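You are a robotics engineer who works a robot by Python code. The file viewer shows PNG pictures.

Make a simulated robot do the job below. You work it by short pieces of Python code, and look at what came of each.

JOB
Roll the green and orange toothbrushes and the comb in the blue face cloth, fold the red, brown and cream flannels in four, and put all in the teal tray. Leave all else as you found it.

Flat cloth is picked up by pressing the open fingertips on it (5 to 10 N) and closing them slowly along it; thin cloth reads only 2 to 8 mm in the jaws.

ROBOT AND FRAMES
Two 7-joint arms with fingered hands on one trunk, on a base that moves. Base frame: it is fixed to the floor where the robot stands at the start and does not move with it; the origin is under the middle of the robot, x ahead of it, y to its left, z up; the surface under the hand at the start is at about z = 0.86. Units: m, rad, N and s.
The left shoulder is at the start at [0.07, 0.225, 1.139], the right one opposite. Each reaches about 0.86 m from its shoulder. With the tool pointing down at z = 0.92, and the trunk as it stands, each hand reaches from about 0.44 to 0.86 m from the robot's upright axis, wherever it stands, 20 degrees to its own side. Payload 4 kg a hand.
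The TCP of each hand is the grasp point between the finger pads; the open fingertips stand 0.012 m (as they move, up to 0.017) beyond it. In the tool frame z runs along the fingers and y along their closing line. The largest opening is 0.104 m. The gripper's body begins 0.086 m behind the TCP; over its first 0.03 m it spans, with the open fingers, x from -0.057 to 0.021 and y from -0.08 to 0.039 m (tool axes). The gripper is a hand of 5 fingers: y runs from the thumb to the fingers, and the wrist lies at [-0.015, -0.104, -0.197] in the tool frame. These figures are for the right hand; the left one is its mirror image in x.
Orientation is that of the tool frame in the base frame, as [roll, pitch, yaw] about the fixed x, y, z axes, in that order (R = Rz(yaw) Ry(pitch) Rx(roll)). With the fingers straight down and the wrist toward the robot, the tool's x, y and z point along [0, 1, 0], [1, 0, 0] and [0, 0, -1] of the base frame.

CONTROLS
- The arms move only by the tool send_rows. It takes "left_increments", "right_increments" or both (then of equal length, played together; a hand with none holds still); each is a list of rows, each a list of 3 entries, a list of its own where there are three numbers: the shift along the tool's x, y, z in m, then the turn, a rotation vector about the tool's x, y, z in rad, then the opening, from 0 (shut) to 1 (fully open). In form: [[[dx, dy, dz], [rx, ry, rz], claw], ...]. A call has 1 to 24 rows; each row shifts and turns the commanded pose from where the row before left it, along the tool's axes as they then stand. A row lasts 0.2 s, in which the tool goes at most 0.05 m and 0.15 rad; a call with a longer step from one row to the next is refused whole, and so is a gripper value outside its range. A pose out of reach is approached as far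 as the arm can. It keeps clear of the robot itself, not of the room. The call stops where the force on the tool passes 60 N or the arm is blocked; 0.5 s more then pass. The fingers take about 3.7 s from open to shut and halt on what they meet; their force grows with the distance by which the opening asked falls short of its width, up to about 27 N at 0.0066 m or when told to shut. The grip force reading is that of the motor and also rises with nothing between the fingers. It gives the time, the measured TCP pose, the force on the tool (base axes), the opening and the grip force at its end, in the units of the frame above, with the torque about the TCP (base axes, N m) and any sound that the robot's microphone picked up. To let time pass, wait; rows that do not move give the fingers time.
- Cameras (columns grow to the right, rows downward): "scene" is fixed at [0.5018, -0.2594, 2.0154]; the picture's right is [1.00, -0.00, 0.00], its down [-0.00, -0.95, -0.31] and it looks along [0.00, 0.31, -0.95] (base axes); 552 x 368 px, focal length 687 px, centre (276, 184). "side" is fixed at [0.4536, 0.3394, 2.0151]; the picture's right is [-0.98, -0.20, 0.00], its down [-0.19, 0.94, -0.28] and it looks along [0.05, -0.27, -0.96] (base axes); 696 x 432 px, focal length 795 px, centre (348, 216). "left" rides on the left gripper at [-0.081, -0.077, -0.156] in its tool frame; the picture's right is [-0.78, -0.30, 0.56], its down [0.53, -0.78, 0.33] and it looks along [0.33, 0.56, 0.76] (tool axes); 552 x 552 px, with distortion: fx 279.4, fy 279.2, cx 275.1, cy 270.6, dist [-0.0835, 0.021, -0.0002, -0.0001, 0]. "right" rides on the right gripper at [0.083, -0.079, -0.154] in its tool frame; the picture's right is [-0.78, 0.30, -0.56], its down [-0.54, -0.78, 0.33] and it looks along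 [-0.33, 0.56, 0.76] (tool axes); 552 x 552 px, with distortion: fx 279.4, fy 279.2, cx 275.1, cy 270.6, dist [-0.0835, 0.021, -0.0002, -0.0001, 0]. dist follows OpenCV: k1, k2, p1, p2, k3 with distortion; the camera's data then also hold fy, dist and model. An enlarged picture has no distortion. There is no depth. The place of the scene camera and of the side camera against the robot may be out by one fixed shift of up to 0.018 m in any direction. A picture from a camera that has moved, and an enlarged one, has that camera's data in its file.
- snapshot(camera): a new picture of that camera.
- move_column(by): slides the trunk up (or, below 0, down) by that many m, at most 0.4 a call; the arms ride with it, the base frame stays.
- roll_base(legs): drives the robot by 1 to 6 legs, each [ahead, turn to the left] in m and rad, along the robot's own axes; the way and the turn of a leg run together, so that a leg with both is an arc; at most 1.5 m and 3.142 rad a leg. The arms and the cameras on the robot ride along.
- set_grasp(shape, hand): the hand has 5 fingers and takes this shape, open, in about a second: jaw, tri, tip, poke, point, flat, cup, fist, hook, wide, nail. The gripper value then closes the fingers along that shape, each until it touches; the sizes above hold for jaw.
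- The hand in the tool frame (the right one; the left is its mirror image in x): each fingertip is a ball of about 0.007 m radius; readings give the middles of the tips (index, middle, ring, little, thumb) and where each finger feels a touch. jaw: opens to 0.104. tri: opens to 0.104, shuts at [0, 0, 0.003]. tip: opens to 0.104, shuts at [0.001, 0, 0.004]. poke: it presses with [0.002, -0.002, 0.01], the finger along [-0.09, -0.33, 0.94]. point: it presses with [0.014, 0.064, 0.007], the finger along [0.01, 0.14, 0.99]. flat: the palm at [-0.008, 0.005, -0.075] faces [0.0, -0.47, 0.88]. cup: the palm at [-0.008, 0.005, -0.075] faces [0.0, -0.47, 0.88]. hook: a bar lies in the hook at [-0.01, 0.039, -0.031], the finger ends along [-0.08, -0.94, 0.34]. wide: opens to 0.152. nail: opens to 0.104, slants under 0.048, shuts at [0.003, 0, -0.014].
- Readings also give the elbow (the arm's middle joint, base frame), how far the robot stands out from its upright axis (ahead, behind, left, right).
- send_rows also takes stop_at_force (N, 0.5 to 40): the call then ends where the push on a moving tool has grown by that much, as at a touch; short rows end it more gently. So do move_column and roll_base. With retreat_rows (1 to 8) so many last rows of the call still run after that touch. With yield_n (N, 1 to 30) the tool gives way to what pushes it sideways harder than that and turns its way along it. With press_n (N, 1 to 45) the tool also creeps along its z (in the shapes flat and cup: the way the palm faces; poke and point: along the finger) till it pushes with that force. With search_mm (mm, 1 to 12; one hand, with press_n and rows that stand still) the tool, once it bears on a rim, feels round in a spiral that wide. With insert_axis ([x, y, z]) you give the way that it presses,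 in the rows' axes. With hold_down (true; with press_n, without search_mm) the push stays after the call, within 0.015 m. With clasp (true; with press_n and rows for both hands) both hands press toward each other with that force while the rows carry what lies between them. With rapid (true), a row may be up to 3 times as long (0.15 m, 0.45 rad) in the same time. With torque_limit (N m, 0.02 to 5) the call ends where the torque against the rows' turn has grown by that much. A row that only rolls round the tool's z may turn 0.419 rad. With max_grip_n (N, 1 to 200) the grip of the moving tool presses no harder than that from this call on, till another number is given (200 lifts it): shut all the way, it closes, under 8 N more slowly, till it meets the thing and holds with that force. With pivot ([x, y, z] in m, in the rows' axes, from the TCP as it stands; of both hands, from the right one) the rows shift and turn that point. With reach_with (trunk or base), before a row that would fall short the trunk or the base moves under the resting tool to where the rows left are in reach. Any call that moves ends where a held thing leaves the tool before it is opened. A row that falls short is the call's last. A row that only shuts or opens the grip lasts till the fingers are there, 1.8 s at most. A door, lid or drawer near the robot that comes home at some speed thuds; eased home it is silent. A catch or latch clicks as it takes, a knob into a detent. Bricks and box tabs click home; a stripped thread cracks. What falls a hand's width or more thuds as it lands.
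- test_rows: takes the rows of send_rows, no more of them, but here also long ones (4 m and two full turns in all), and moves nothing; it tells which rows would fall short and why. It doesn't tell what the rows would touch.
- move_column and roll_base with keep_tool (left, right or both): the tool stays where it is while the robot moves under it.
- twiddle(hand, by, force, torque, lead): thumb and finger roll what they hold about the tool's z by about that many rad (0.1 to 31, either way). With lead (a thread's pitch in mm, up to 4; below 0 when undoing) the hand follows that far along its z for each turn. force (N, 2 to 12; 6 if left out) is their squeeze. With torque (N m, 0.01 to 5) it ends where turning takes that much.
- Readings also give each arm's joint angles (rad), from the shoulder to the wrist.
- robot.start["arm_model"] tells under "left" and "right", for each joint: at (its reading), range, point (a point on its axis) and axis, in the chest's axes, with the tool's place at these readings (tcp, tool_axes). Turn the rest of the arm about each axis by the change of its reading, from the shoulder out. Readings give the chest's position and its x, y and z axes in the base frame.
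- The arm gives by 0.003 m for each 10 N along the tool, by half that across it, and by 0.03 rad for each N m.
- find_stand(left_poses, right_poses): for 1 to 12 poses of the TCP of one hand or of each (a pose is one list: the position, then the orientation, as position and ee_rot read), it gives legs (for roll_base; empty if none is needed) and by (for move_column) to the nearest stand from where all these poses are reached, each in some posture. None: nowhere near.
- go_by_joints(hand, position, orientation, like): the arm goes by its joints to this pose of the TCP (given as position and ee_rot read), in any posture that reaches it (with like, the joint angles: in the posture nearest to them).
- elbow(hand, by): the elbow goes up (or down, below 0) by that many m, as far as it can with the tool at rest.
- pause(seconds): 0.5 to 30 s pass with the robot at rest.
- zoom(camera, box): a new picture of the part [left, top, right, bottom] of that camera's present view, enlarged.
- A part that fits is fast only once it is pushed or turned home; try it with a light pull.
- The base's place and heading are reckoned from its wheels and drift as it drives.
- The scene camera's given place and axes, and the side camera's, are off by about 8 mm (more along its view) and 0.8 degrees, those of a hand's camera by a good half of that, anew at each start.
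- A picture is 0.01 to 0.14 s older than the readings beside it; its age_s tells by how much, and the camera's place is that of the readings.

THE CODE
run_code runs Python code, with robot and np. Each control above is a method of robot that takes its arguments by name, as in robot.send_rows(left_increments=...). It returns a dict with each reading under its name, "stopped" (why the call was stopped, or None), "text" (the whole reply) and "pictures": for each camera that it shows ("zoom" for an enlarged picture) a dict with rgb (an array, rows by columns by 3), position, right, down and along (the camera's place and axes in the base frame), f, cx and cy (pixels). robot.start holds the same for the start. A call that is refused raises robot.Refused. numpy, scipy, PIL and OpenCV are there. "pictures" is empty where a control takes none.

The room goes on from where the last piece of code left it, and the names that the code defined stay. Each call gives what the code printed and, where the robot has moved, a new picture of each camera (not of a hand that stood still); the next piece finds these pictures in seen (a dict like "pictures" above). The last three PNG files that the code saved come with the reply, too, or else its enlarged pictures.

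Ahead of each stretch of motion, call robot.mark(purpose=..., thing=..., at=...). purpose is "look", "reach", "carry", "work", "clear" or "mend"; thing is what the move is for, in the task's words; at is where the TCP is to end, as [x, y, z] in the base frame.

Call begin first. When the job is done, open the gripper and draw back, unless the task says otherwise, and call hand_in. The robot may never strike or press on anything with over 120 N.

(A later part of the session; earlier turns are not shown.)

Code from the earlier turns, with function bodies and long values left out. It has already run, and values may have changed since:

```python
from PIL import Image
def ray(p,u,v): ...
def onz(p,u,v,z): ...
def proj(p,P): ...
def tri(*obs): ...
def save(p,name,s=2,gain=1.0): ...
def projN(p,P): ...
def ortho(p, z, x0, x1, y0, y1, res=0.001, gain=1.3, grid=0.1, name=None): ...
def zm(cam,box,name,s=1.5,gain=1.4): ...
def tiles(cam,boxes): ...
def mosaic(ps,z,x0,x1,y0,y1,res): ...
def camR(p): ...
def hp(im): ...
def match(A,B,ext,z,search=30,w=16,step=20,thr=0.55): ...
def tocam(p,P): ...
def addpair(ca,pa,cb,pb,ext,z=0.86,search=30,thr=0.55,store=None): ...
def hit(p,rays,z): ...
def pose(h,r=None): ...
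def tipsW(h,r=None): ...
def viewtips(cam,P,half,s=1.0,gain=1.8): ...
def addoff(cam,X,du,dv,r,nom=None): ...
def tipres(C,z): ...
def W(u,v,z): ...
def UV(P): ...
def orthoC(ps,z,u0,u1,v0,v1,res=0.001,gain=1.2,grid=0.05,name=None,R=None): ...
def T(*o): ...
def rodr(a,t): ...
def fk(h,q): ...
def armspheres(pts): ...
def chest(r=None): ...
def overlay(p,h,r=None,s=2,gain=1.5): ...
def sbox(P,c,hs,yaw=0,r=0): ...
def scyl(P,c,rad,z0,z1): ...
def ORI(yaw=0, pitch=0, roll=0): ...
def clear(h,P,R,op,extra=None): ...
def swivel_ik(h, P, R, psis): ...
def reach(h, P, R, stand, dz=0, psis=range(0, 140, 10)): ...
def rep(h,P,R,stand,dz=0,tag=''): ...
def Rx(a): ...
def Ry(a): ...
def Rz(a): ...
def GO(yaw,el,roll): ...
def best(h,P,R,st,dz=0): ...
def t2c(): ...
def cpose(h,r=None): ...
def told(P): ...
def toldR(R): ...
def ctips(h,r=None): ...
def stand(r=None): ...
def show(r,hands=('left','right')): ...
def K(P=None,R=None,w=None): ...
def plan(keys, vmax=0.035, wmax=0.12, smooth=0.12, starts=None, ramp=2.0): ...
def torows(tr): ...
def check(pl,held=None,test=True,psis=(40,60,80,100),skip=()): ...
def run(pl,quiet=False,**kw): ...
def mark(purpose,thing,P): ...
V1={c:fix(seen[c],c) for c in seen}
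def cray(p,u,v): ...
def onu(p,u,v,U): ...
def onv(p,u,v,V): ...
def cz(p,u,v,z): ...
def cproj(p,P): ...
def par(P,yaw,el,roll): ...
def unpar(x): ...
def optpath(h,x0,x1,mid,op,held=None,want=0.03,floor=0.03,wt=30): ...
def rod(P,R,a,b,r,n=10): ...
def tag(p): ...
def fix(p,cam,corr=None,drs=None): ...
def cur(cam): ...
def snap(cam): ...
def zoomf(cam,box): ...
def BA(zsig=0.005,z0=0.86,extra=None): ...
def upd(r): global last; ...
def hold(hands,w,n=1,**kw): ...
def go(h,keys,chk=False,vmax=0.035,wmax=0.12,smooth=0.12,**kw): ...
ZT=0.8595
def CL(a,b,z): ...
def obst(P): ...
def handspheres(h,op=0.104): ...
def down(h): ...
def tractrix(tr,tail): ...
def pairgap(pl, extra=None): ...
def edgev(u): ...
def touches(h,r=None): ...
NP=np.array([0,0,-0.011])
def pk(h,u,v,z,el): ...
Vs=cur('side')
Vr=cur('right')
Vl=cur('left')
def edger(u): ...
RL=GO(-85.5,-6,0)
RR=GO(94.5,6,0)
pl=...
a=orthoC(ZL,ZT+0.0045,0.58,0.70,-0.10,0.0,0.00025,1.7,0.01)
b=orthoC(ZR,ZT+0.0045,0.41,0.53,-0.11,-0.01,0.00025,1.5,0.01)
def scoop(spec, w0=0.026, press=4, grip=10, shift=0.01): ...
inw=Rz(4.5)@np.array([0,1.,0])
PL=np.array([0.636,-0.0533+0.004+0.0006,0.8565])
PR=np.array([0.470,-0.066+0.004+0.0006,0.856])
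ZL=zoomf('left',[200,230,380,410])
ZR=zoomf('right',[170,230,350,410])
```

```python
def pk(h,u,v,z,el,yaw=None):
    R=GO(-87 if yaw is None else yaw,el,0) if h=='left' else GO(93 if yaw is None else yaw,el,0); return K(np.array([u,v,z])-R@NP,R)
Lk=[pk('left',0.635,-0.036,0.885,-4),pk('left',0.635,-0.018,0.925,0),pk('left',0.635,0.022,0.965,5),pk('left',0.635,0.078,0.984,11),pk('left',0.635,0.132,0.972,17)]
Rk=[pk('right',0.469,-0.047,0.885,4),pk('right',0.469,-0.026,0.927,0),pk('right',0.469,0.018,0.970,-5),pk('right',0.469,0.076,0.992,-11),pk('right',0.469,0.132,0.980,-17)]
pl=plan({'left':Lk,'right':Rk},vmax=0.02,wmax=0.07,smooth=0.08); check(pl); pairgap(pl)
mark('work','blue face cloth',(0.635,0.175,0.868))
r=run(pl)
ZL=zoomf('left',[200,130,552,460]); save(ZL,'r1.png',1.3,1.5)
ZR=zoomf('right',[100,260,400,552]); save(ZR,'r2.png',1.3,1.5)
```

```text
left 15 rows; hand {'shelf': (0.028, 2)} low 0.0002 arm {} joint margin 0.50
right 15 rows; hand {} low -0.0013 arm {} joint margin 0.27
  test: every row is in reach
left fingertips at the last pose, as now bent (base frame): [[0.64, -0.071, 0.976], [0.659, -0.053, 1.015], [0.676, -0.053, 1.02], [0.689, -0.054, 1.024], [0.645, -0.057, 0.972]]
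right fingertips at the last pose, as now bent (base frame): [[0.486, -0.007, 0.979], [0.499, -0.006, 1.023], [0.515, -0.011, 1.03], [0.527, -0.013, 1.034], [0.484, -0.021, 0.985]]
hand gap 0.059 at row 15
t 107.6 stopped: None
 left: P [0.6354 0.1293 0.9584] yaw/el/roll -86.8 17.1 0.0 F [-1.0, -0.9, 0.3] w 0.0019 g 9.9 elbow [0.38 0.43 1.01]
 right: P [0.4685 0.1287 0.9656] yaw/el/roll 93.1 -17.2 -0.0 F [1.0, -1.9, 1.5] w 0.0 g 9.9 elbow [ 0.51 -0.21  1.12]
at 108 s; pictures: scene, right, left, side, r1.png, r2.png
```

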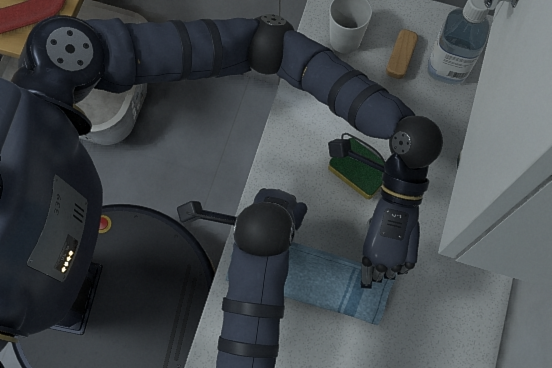

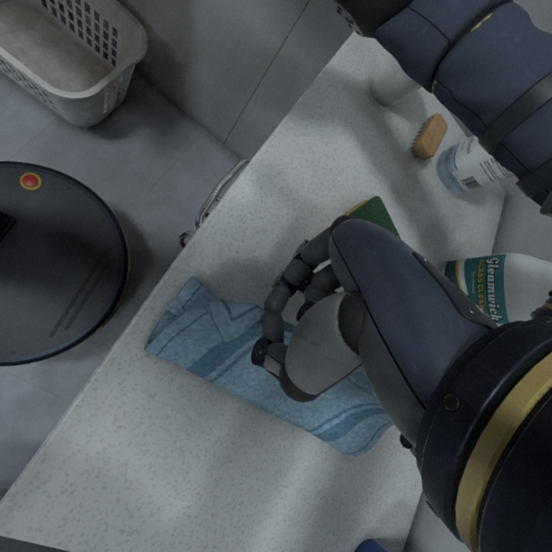

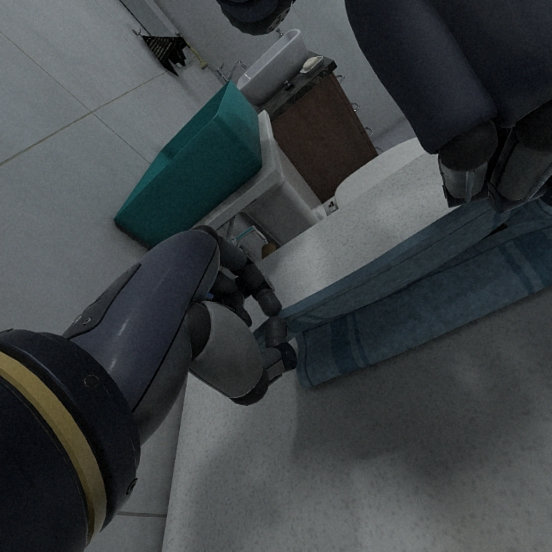

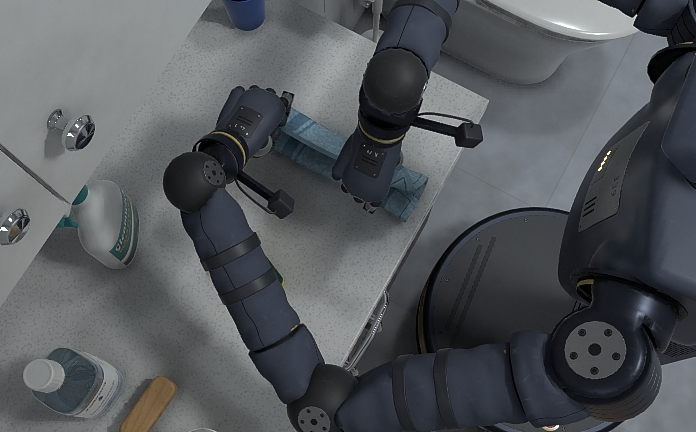

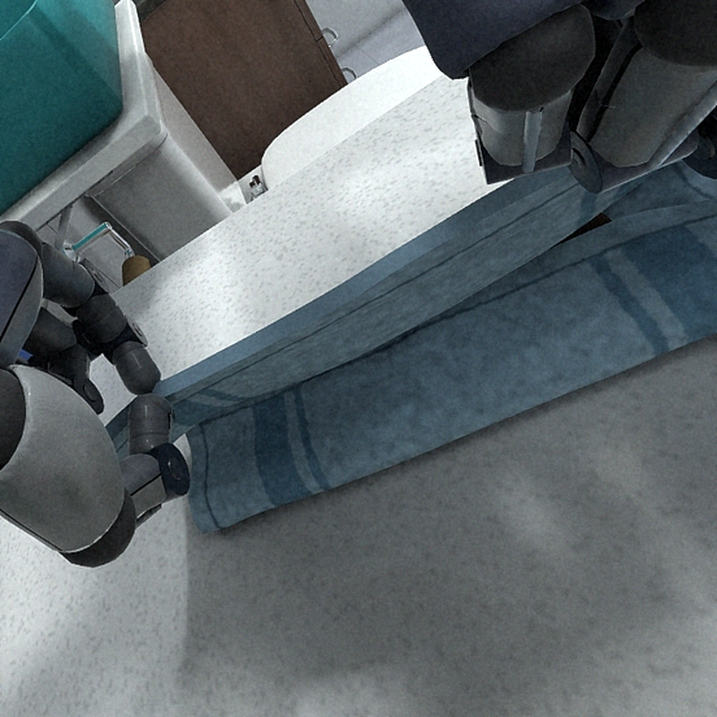

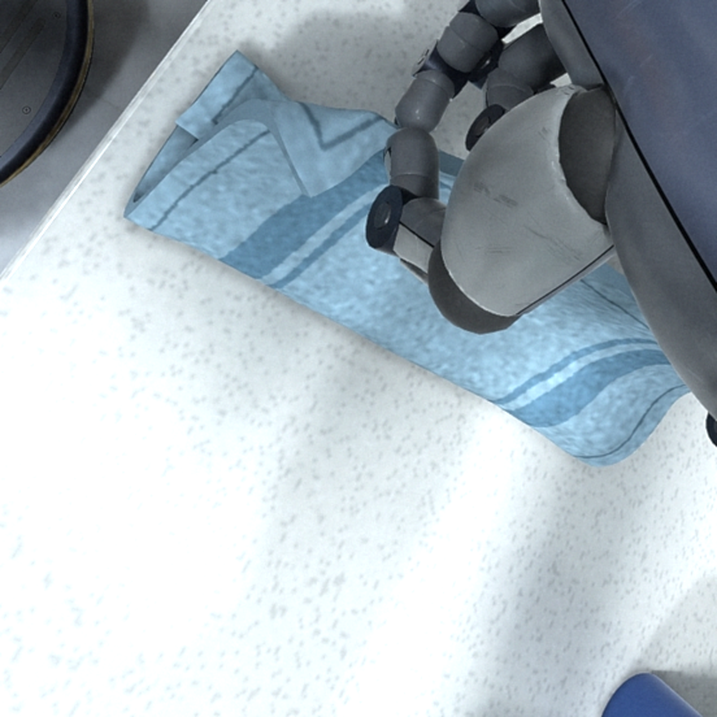

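```python
a=orthoC(zoomf('scene',[220,200,420,340]),ZT+0.012,0.40,0.71,0.02,0.20,0.0004,1.3,0.02)
b=orthoC(cur('right'),ZT+0.012,0.40,0.71,0.02,0.20,0.0004,1.3,0.02)
c=orthoC(cur('left'),ZT+0.012,0.40,0.71,0.02,0.20,0.0004,1.7,0.02)
Image.fromarray(np.hstack([a,b,c])).save('m1.png')
save(zoomf('right',[220,280,320,380]),'r1.png',1.2,1.6)
```

```text
at 108 s; pictures: m1.png, r1.png
```

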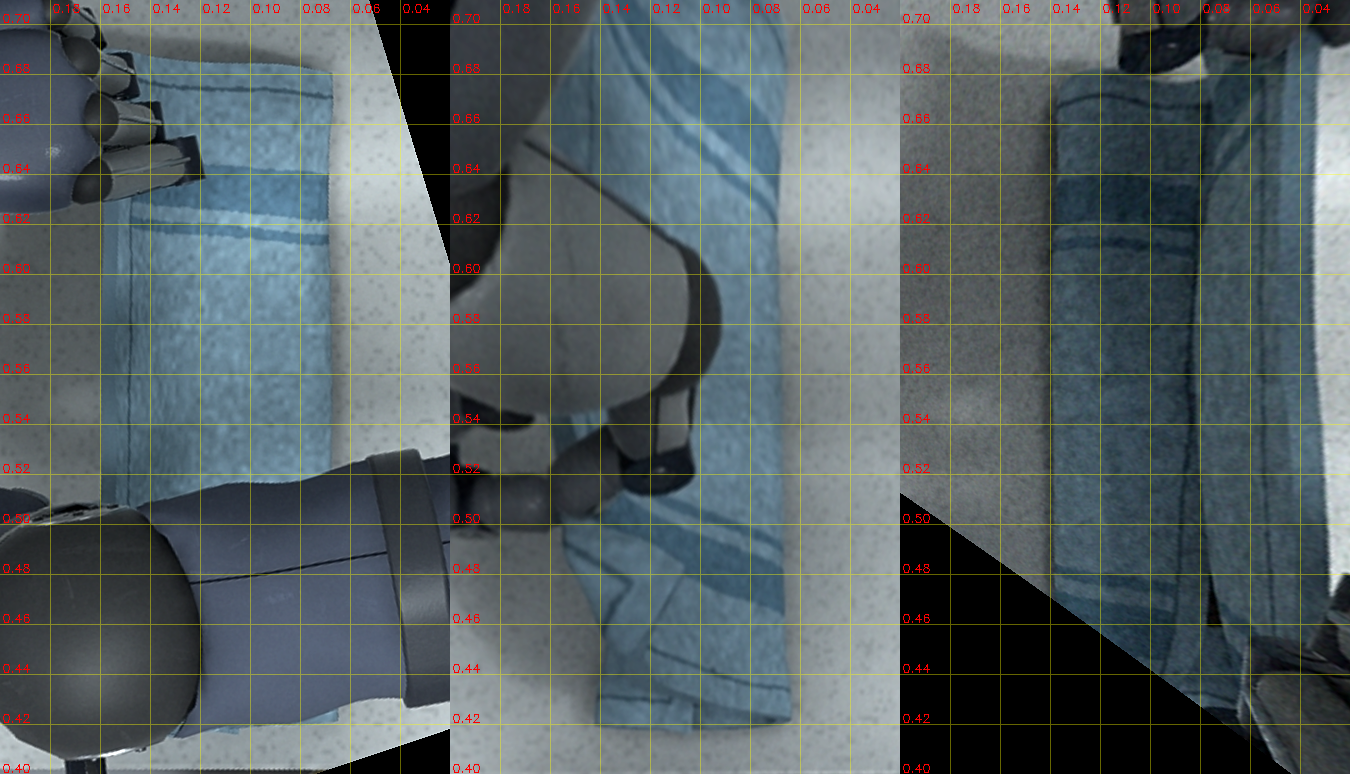

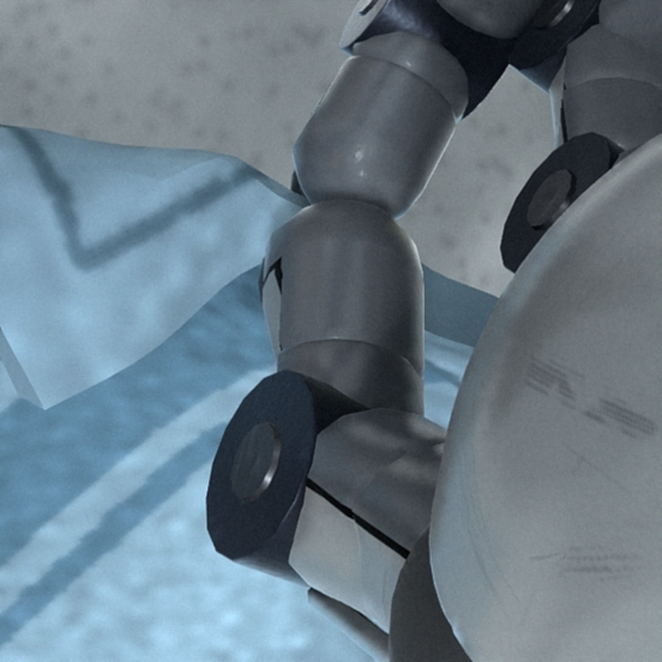

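```python
Lk=[pk('left',0.635,0.172,0.940,22),pk('left',0.635,0.189,0.905,25),pk('left',0.635,0.190,0.886,25)]
Rk=[pk('right',0.467,0.174,0.946,-23),pk('right',0.466,0.193,0.910,-28),pk('right',0.466,0.195,0.889,-28)]
pl=plan({'left':Lk,'right':Rk},vmax=0.015,wmax=0.07,smooth=0.08); check(pl,test=False); pairgap(pl)
r=run(pl)
ZL=zoomf('left',[200,130,552,460]); save(ZL,'r1.png',1.3,1.5)
ZR=zoomf('right',[100,260,400,552]); save(ZR,'r2.png',1.3,1.5)
a=orthoC(zoomf('scene',[220,200,420,340]),ZT+0.012,0.40,0.71,0.02,0.22,0.0004,1.3,0.02)
b=orthoC(zoomf('side',[230,90,440,260]),ZT+0.012,0.40,0.71,0.02,0.22,0.0004,1.3,0.02)
Image.fromarray(np.hstack([a,b])).save('m1.png')
```

```text
left 10 rows; hand {'sponge': (0.023, 10)} low 0.0116 arm {} joint margin 0.73
right 10 rows; hand {} low 0.0181 arm {} joint margin 0.32
hand gap 0.057 at row 8
t 110.5 stopped: None
 left: P [0.6345 0.1855 0.8759] yaw/el/roll -87.0 24.7 -0.4 F [-1.6, -0.5, 0.2] w 0.0015 g 10.3 elbow [0.34 0.45 0.97]
 right: P [0.4665 0.1903 0.8791] yaw/el/roll 93.0 -28.1 -0.1 F [0.4, -0.2, 0.0] w 0.0 g 10.1 elbow [ 0.5  -0.12  1.1 ]
at 110 s; pictures: scene, right, left, side, r1.png, r2.png, m1.png
```

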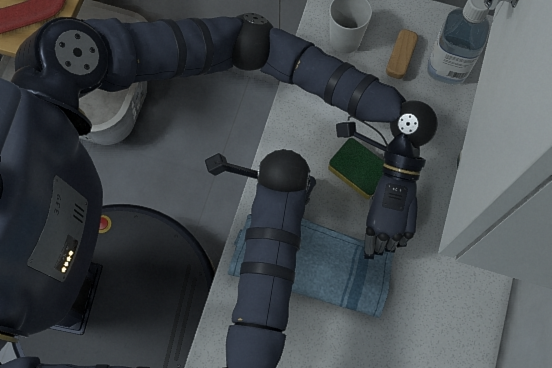

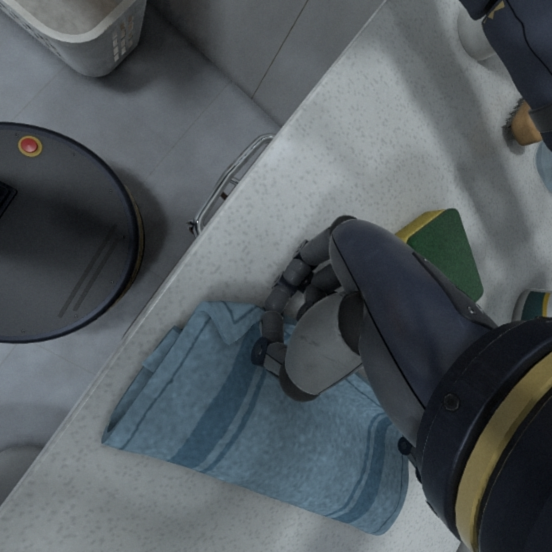

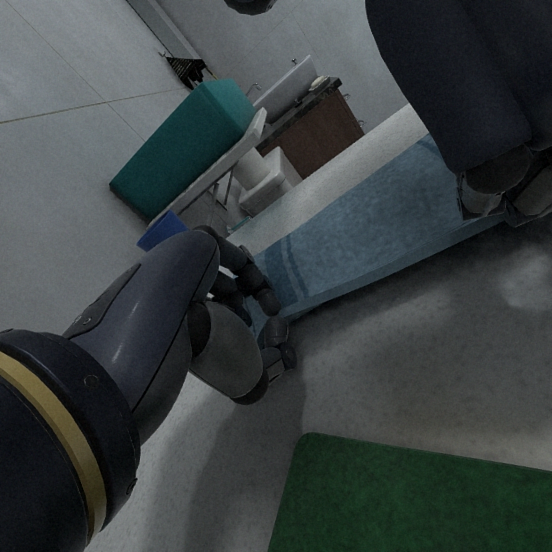

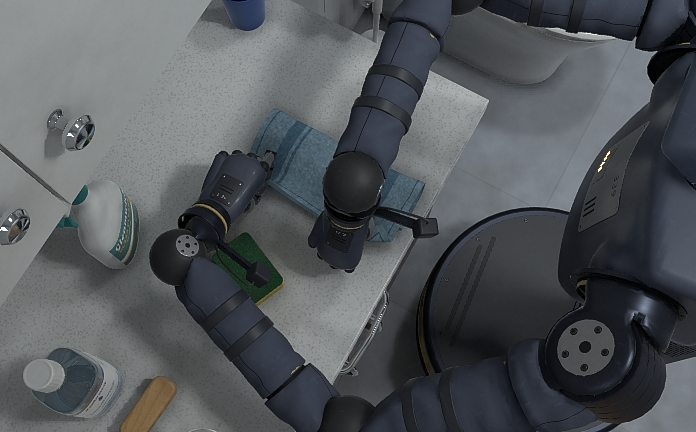

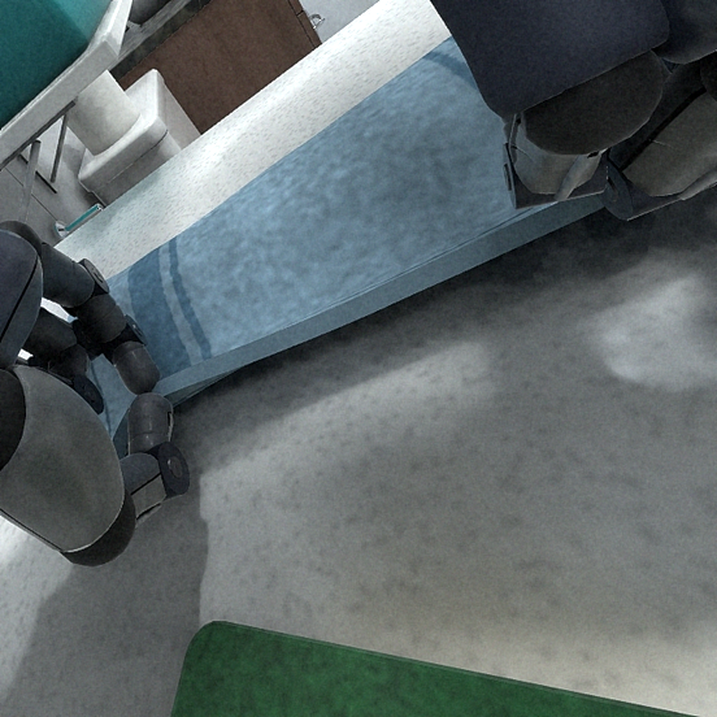

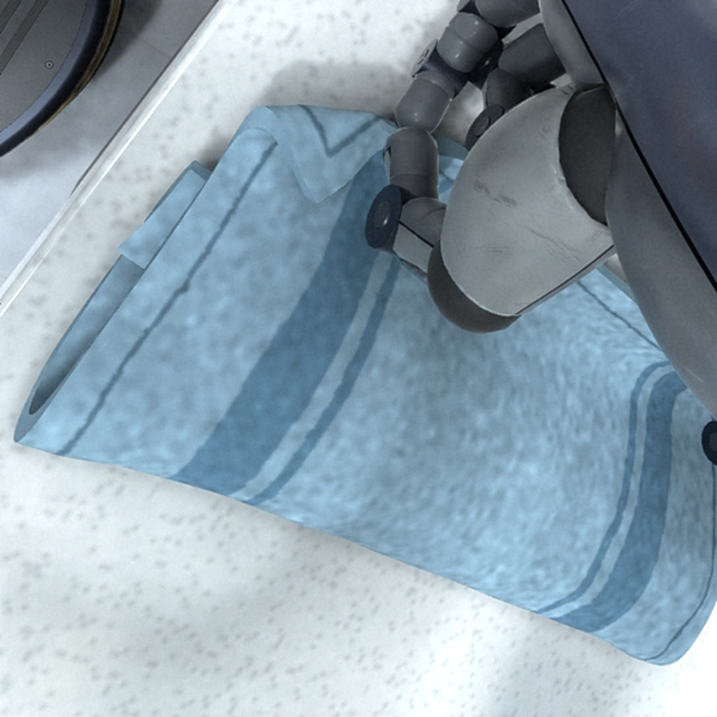

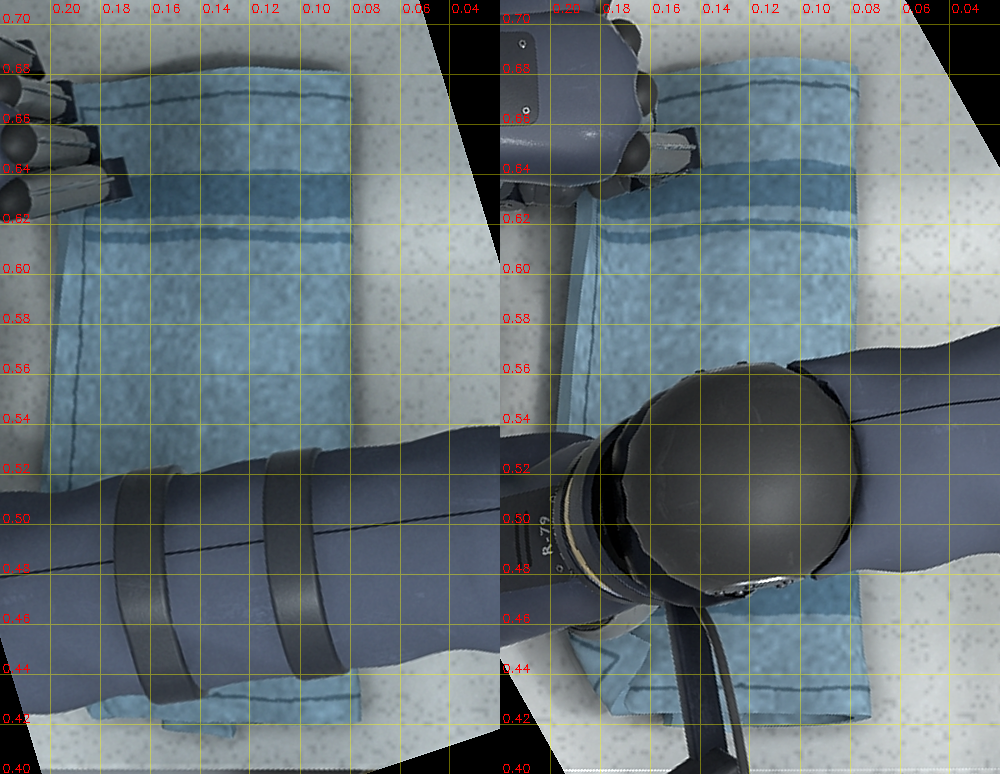

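```python
def arc(h,u,c,rad,angs,els): return [pk(h,u,c[0]+rad*np.cos(np.radians(a)),c[1]+rad*np.sin(np.radians(a)),e) for a,e in zip(angs,els)]
Lk=arc('left',0.635,(0.083,0.884),0.106,(20,42,62),(25,25,25)); Rk=arc('right',0.466,(0.083,0.888),0.110,(20,42,62),(-26,-22,-18))
pl=plan({'left':Lk,'right':Rk},vmax=0.018,wmax=0.07,smooth=0.08); check(pl,test=False); pairgap(pl)
mark('mend','blue face cloth',Lk[-1][0])
r=run(pl)
ZL=zoomf('left',[260,150,552,440]); save(ZL,'r1.png',1.8,2.0)
ZR=zoomf('right',[110,240,330,460]); save(ZR,'r2.png',1.5,1.6)
a=orthoC(zoomf('scene',[220,200,420,340]),ZT+0.012,0.40,0.71,0.02,0.22,0.0004,1.3,0.02)
b=orthoC(zoomf('side',[230,90,440,260]),ZT+0.012,0.40,0.71,0.02,0.22,0.0004,1.3,0.02)
c=orthoC([ZL,fix(snap('left'),'left')],ZT+0.012,0.40,0.71,0.02,0.22,0.0004,2.0,0.02)
Image.fromarray(np.hstack([a,b,c])).save('m1.png')
```

```text
left 9 rows; hand {'sponge': (0.023, 0)} low 0.0117 arm {} joint margin 0.73
right 9 rows; hand {} low 0.0178 arm {} joint margin 0.32
hand gap 0.057 at row 0
t 112.5 stopped: None
 left: P [0.6351 0.1288 0.9687] yaw/el/roll -87.2 25.0 0.2 F [0.5, 0.0, -1.2] w 0.0015 g 9.8 elbow [0.38 0.43 1.  ]
 right: P [0.4659 0.1305 0.9753] yaw/el/roll 93.2 -18.0 0.1 F [1.2, 0.2, -1.4] w 0.0 g 10.1 elbow [ 0.51 -0.21  1.13]
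at 117 s; pictures: scene, right, left, side, r1.png, r2.png, m1.png
```

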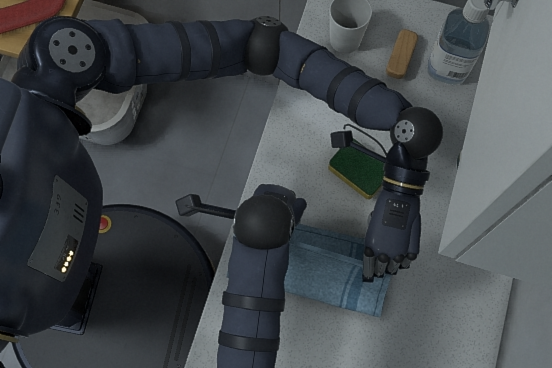

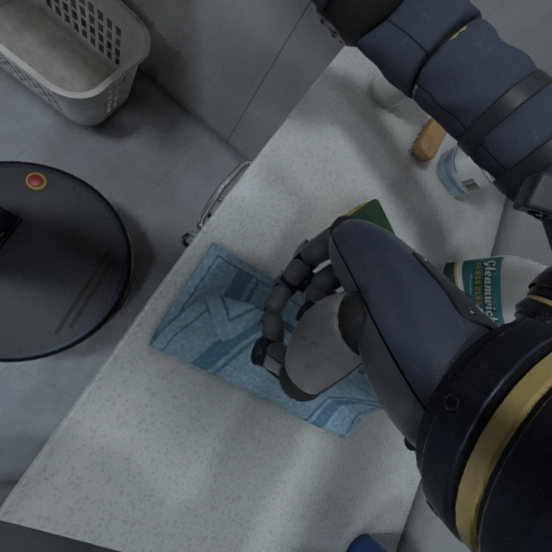

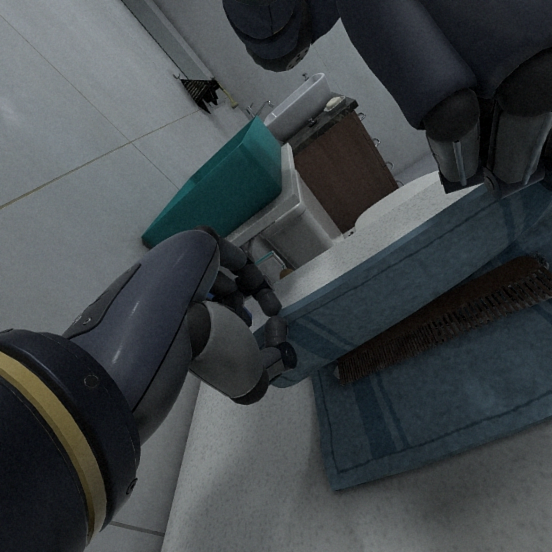

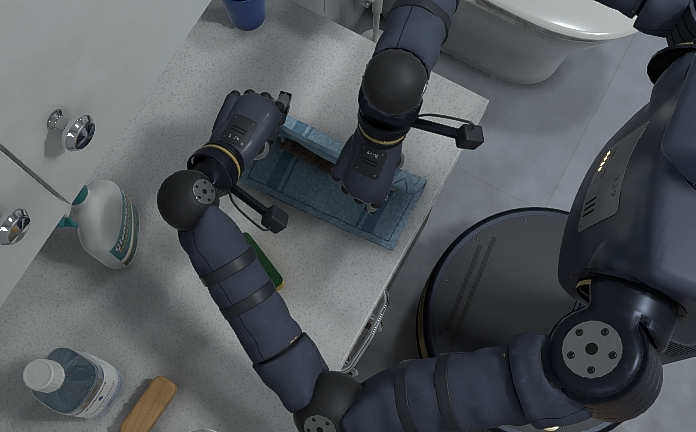

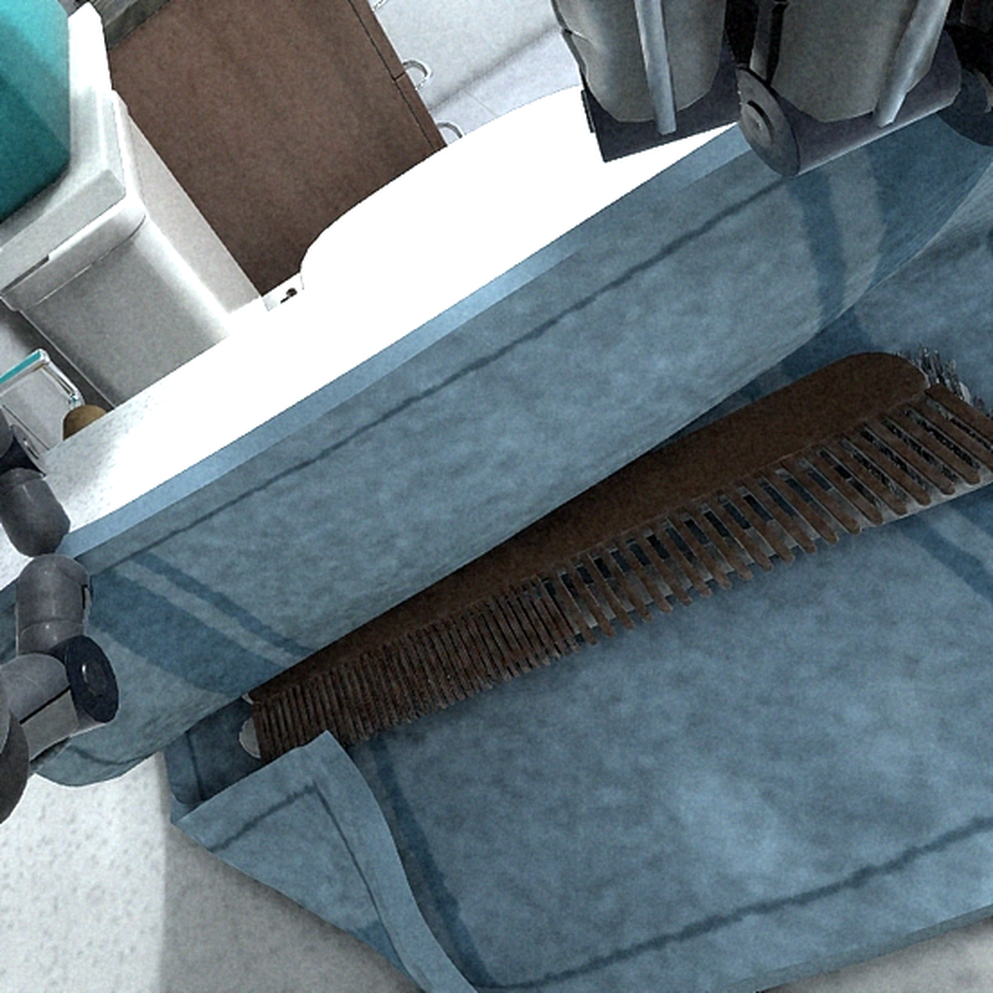

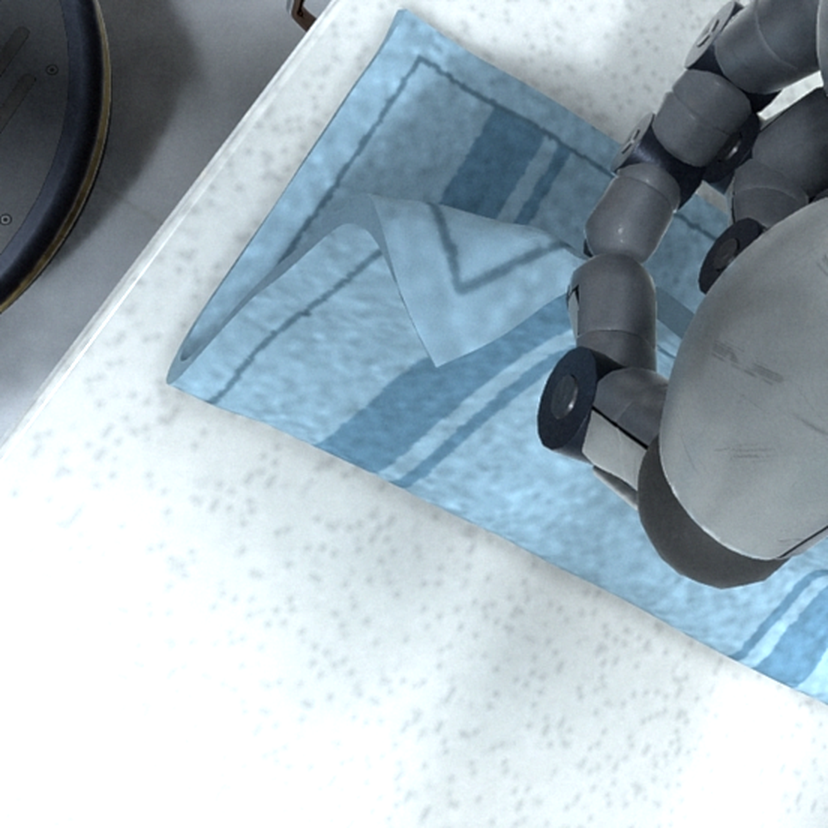

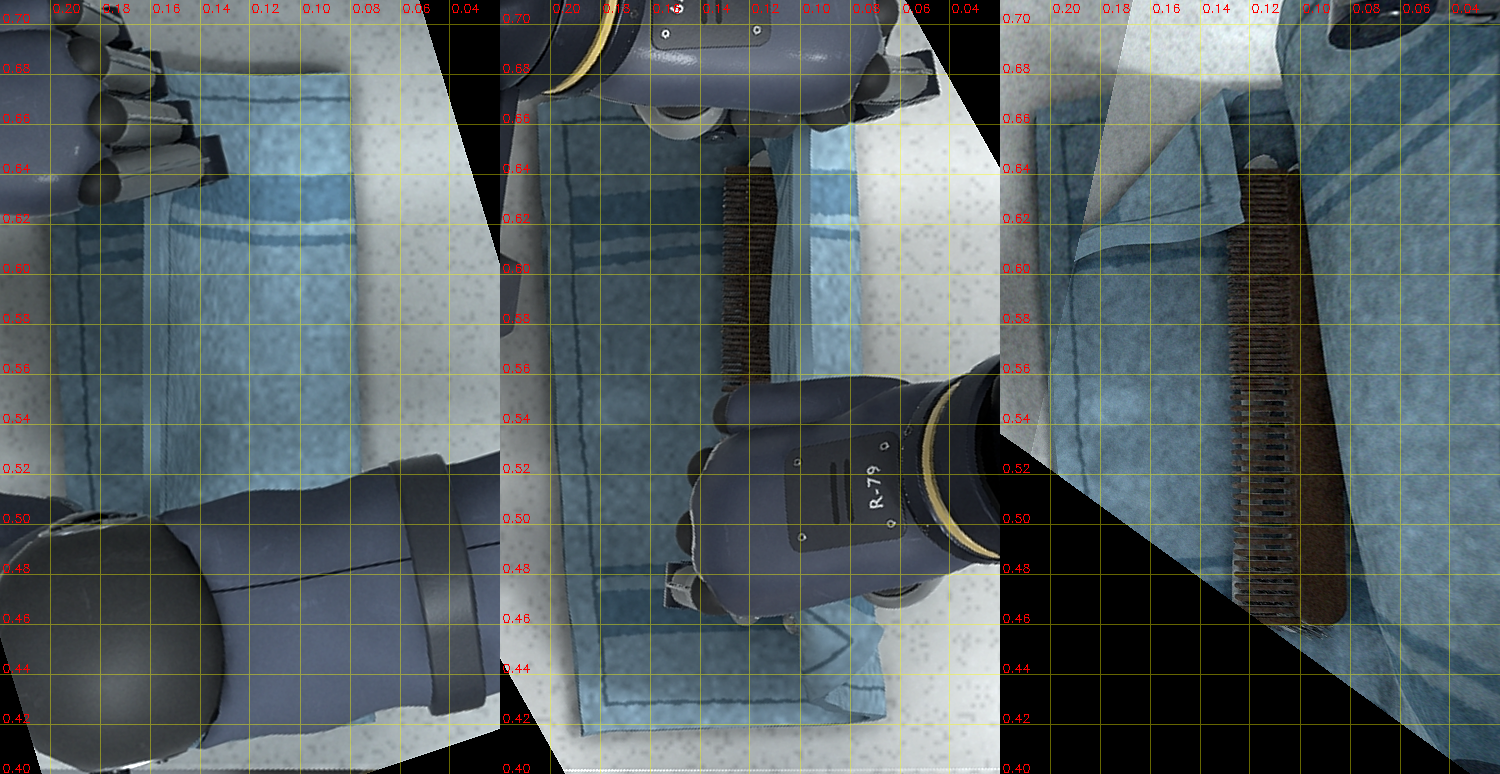

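```python
Lk=[pk('left',0.635,0.075,0.990,14),pk('left',0.635,0.018,0.968,6),pk('left',0.636,-0.026,0.922,-1),pk('left',0.636,-0.043,0.888,-5),pk('left',0.636,-0.046,0.871,-6)]
Rk=[pk('right',0.467,0.072,0.998,-8),pk('right',0.468,0.012,0.974,2),pk('right',0.469,-0.036,0.925,10),pk('right',0.469,-0.055,0.889,14),pk('right',0.469,-0.058,0.872,14)]
pl=plan({'left':Lk,'right':Rk},vmax=0.022,wmax=0.08,smooth=0.08); check(pl,test=False); pairgap(pl)
mark('mend','blue face cloth',Rk[-1][0])
r=run(pl)
r=hold(['left','right'],0.02,1)
ZL=zoomf('left',[260,200,552,552]); save(ZL,'r1.png',1.3,1.6)
ZR=zoomf('right',[150,130,380,400]); save(ZR,'r2.png',1.5,1.5)
a=orthoC(zoomf('scene',[200,190,420,368]),ZT+0.018,0.40,0.71,-0.02,0.22,0.0004,1.3,0.02)
b=orthoC(zoomf('side',[230,40,480,260]),ZT+0.018,0.40,0.71,-0.08,0.22,0.0004,1.3,0.02)
Image.fromarray(np.hstack([a,b])).save('m1.png')
```

```text
left 14 rows; hand {'shelf': (0.021, 12)} low 0.0057 arm {} joint margin 0.48
right 14 rows; hand {} low 0.0044 arm {} joint margin 0.26
hand gap 0.065 at row 0
t 121.0 stopped: None
 left: P [ 0.6369 -0.0455  0.8605] yaw/el/roll -87.0 -5.6 -0.0 F [-1.3, -0.7, 2.5] w 0.0015 g 10.6 elbow [0.45 0.28 1.03]
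 right: P [ 0.4684 -0.0552  0.8616] yaw/el/roll 92.8 14.0 0.1 F [1.5, -0.7, 0.6] w 0.0 g 9.9 elbow [ 0.34 -0.47  1.04]
t 122.3 stopped: None
 left: P [ 0.6369 -0.0458  0.8605] yaw/el/roll -87.0 -5.6 -0.0 F [-1.2, -0.8, 2.5] w 0.0213 g 0.0 elbow [0.45 0.28 1.03]
 right: P [ 0.4683 -0.0552  0.8616] yaw/el/roll 92.8 14.0 0.1 F [1.5, -0.6, 0.4] w 0.0209 g 0.1 elbow [ 0.34 -0.47  1.04]
at 122 s; pictures: scene, right, left, side, r1.png, r2.png, m1.png
```

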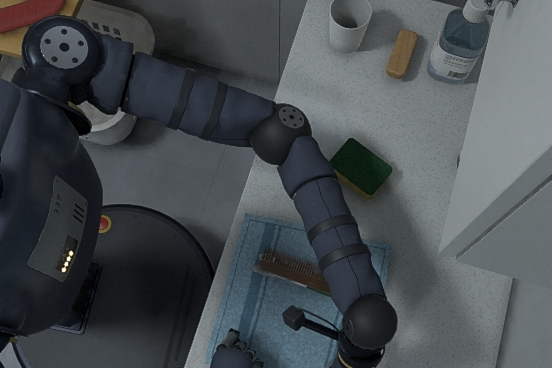

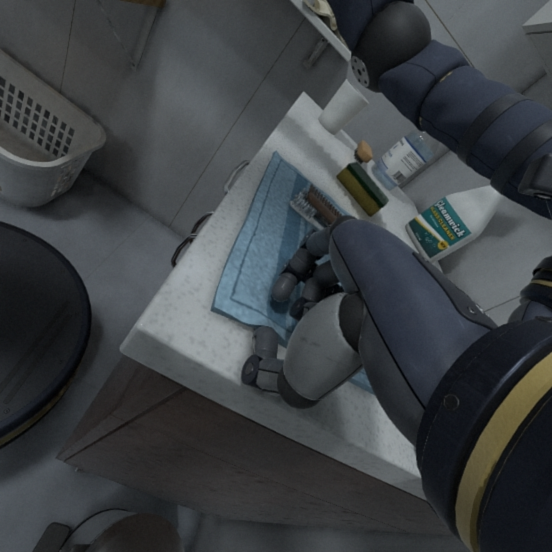

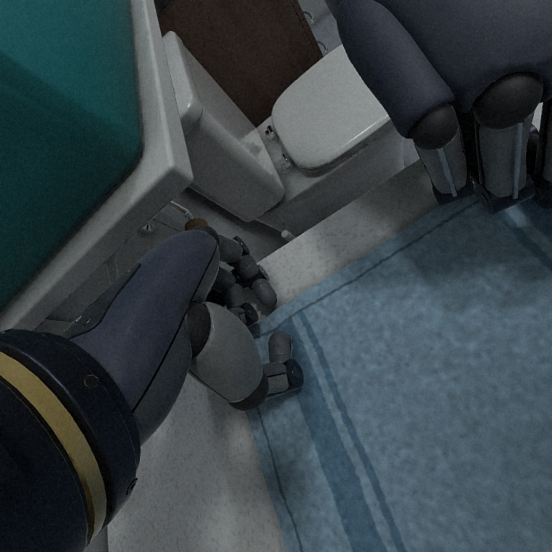

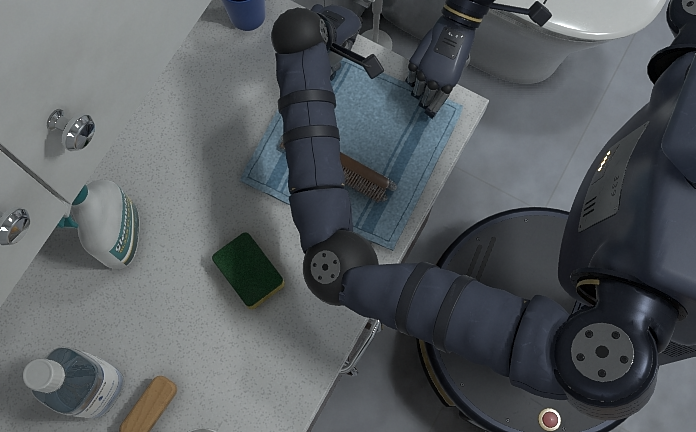

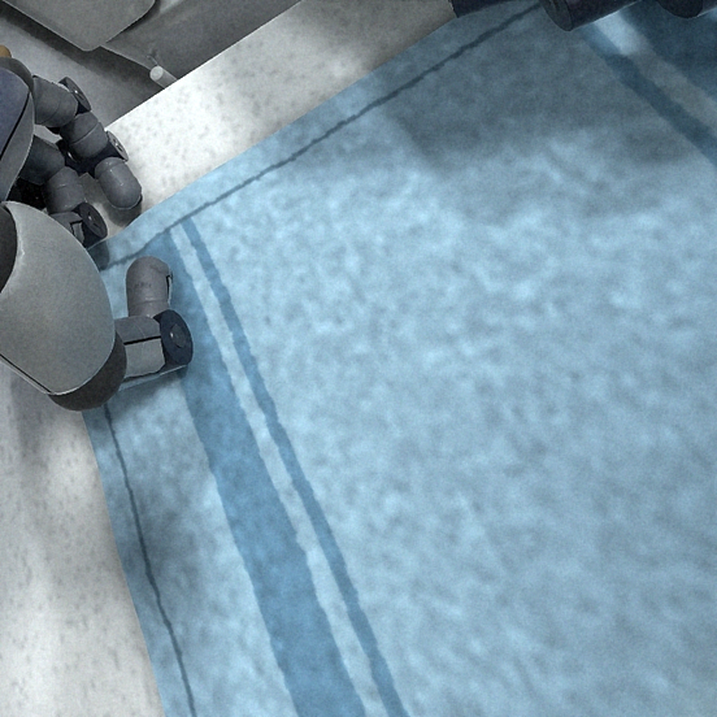

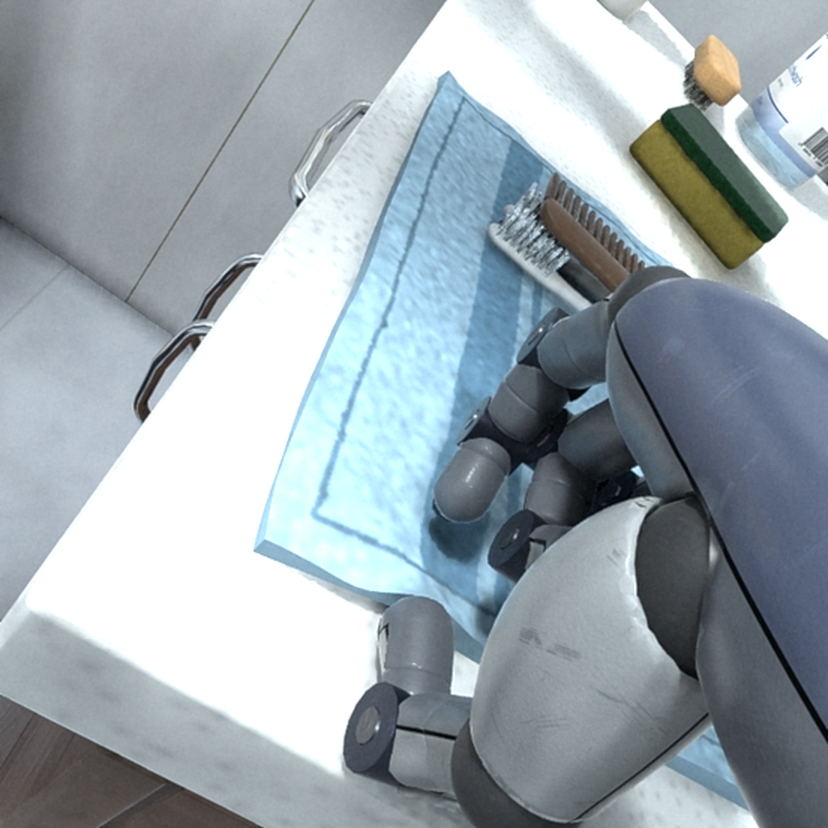

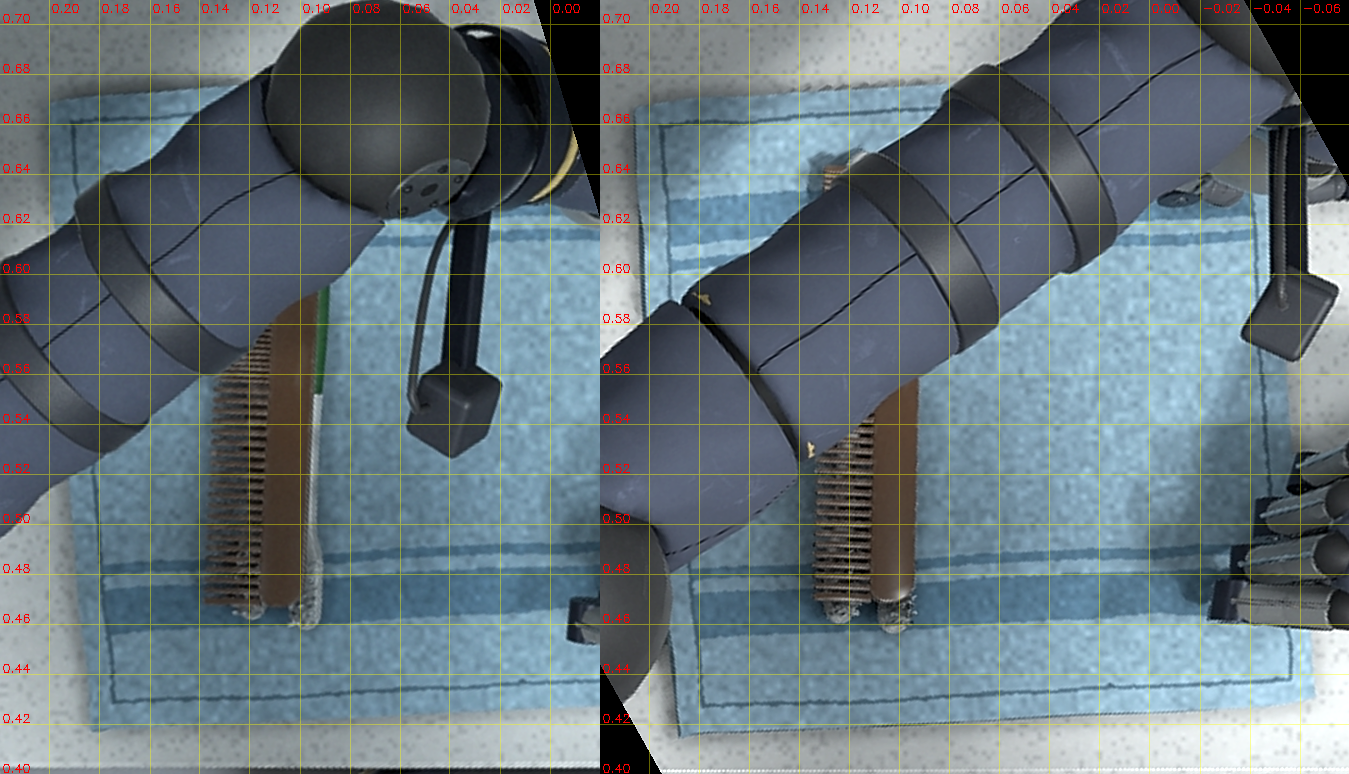

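```python
Vs=cur('side'); print(cz(Vs,240,180,ZT+0.0045),cz(Vs,394,249,ZT+0.0045))
RL=GO(-86.7,6,0); RR=GO(93.3,-6,0)
PL=np.array([0.630,0.2005-0.0046,0.8565]); PR=np.array([0.460,0.189-0.0046,0.856])
pl=plan({'left':[K((0.636,-0.035,0.895),None,0.026),K((0.633,0.08,0.915),GO(-87,0,0)),K(PL+[0,-0.012,0.04],RL),K(PL+[0,0,0.014])],
         'right':[K((0.468,-0.047,0.895),GO(93,10,0),0.026),K((0.464,0.07,0.917),GO(93,0,0)),K(PR+[0,-0.012,0.04],RR),K(PR+[0,0,0.014])]},vmax=0.035)
check(pl,test=False); pairgap(pl)
mark('reach','blue face cloth',PL)
r=run(pl)
ZL=zoomf('left',[190,190,420,440]); ZR=zoomf('right',[150,230,420,552])
a=orthoC(ZL,ZT+0.0045,0.58,0.70,0.14,0.24,0.00025,1.7,0.01); b=orthoC(ZR,ZT+0.0045,0.40,0.52,0.13,0.23,0.00025,1.5,0.01)
c=orthoC(ZR,ZT+0.021,0.44,0.68,0.07,0.16,0.0005,1.5,0.01)
Image.fromarray(np.hstack([a,b,c])).save('m1.png')
```

```text
[0.6706 0.2024 0.864 ] [0.416  0.1823 0.864 ]
left 11 rows; hand {'sponge': (0.017, 11), 'shelf': (0.02, 0)} low 0.0052 arm {} joint margin 0.48
right 11 rows; hand {} low 0.0030 arm {} joint margin 0.27
hand gap 0.071 at row 6
t 125.0 stopped: None
 left: P [0.6294 0.1964 0.8708] yaw/el/roll -86.8 5.9 -0.1 F [-1.4, -0.7, 0.0] w 0.0266 g 0.1 elbow [0.36 0.46 1.01]
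 right: P [0.46   0.185  0.8692] yaw/el/roll 93.4 -6.0 0.1 F [0.9, -1.3, 1.5] w 0.0258 g 0.0 elbow [ 0.5  -0.2   1.03]
at 125 s; pictures: scene, right, left, side, m1.png
```

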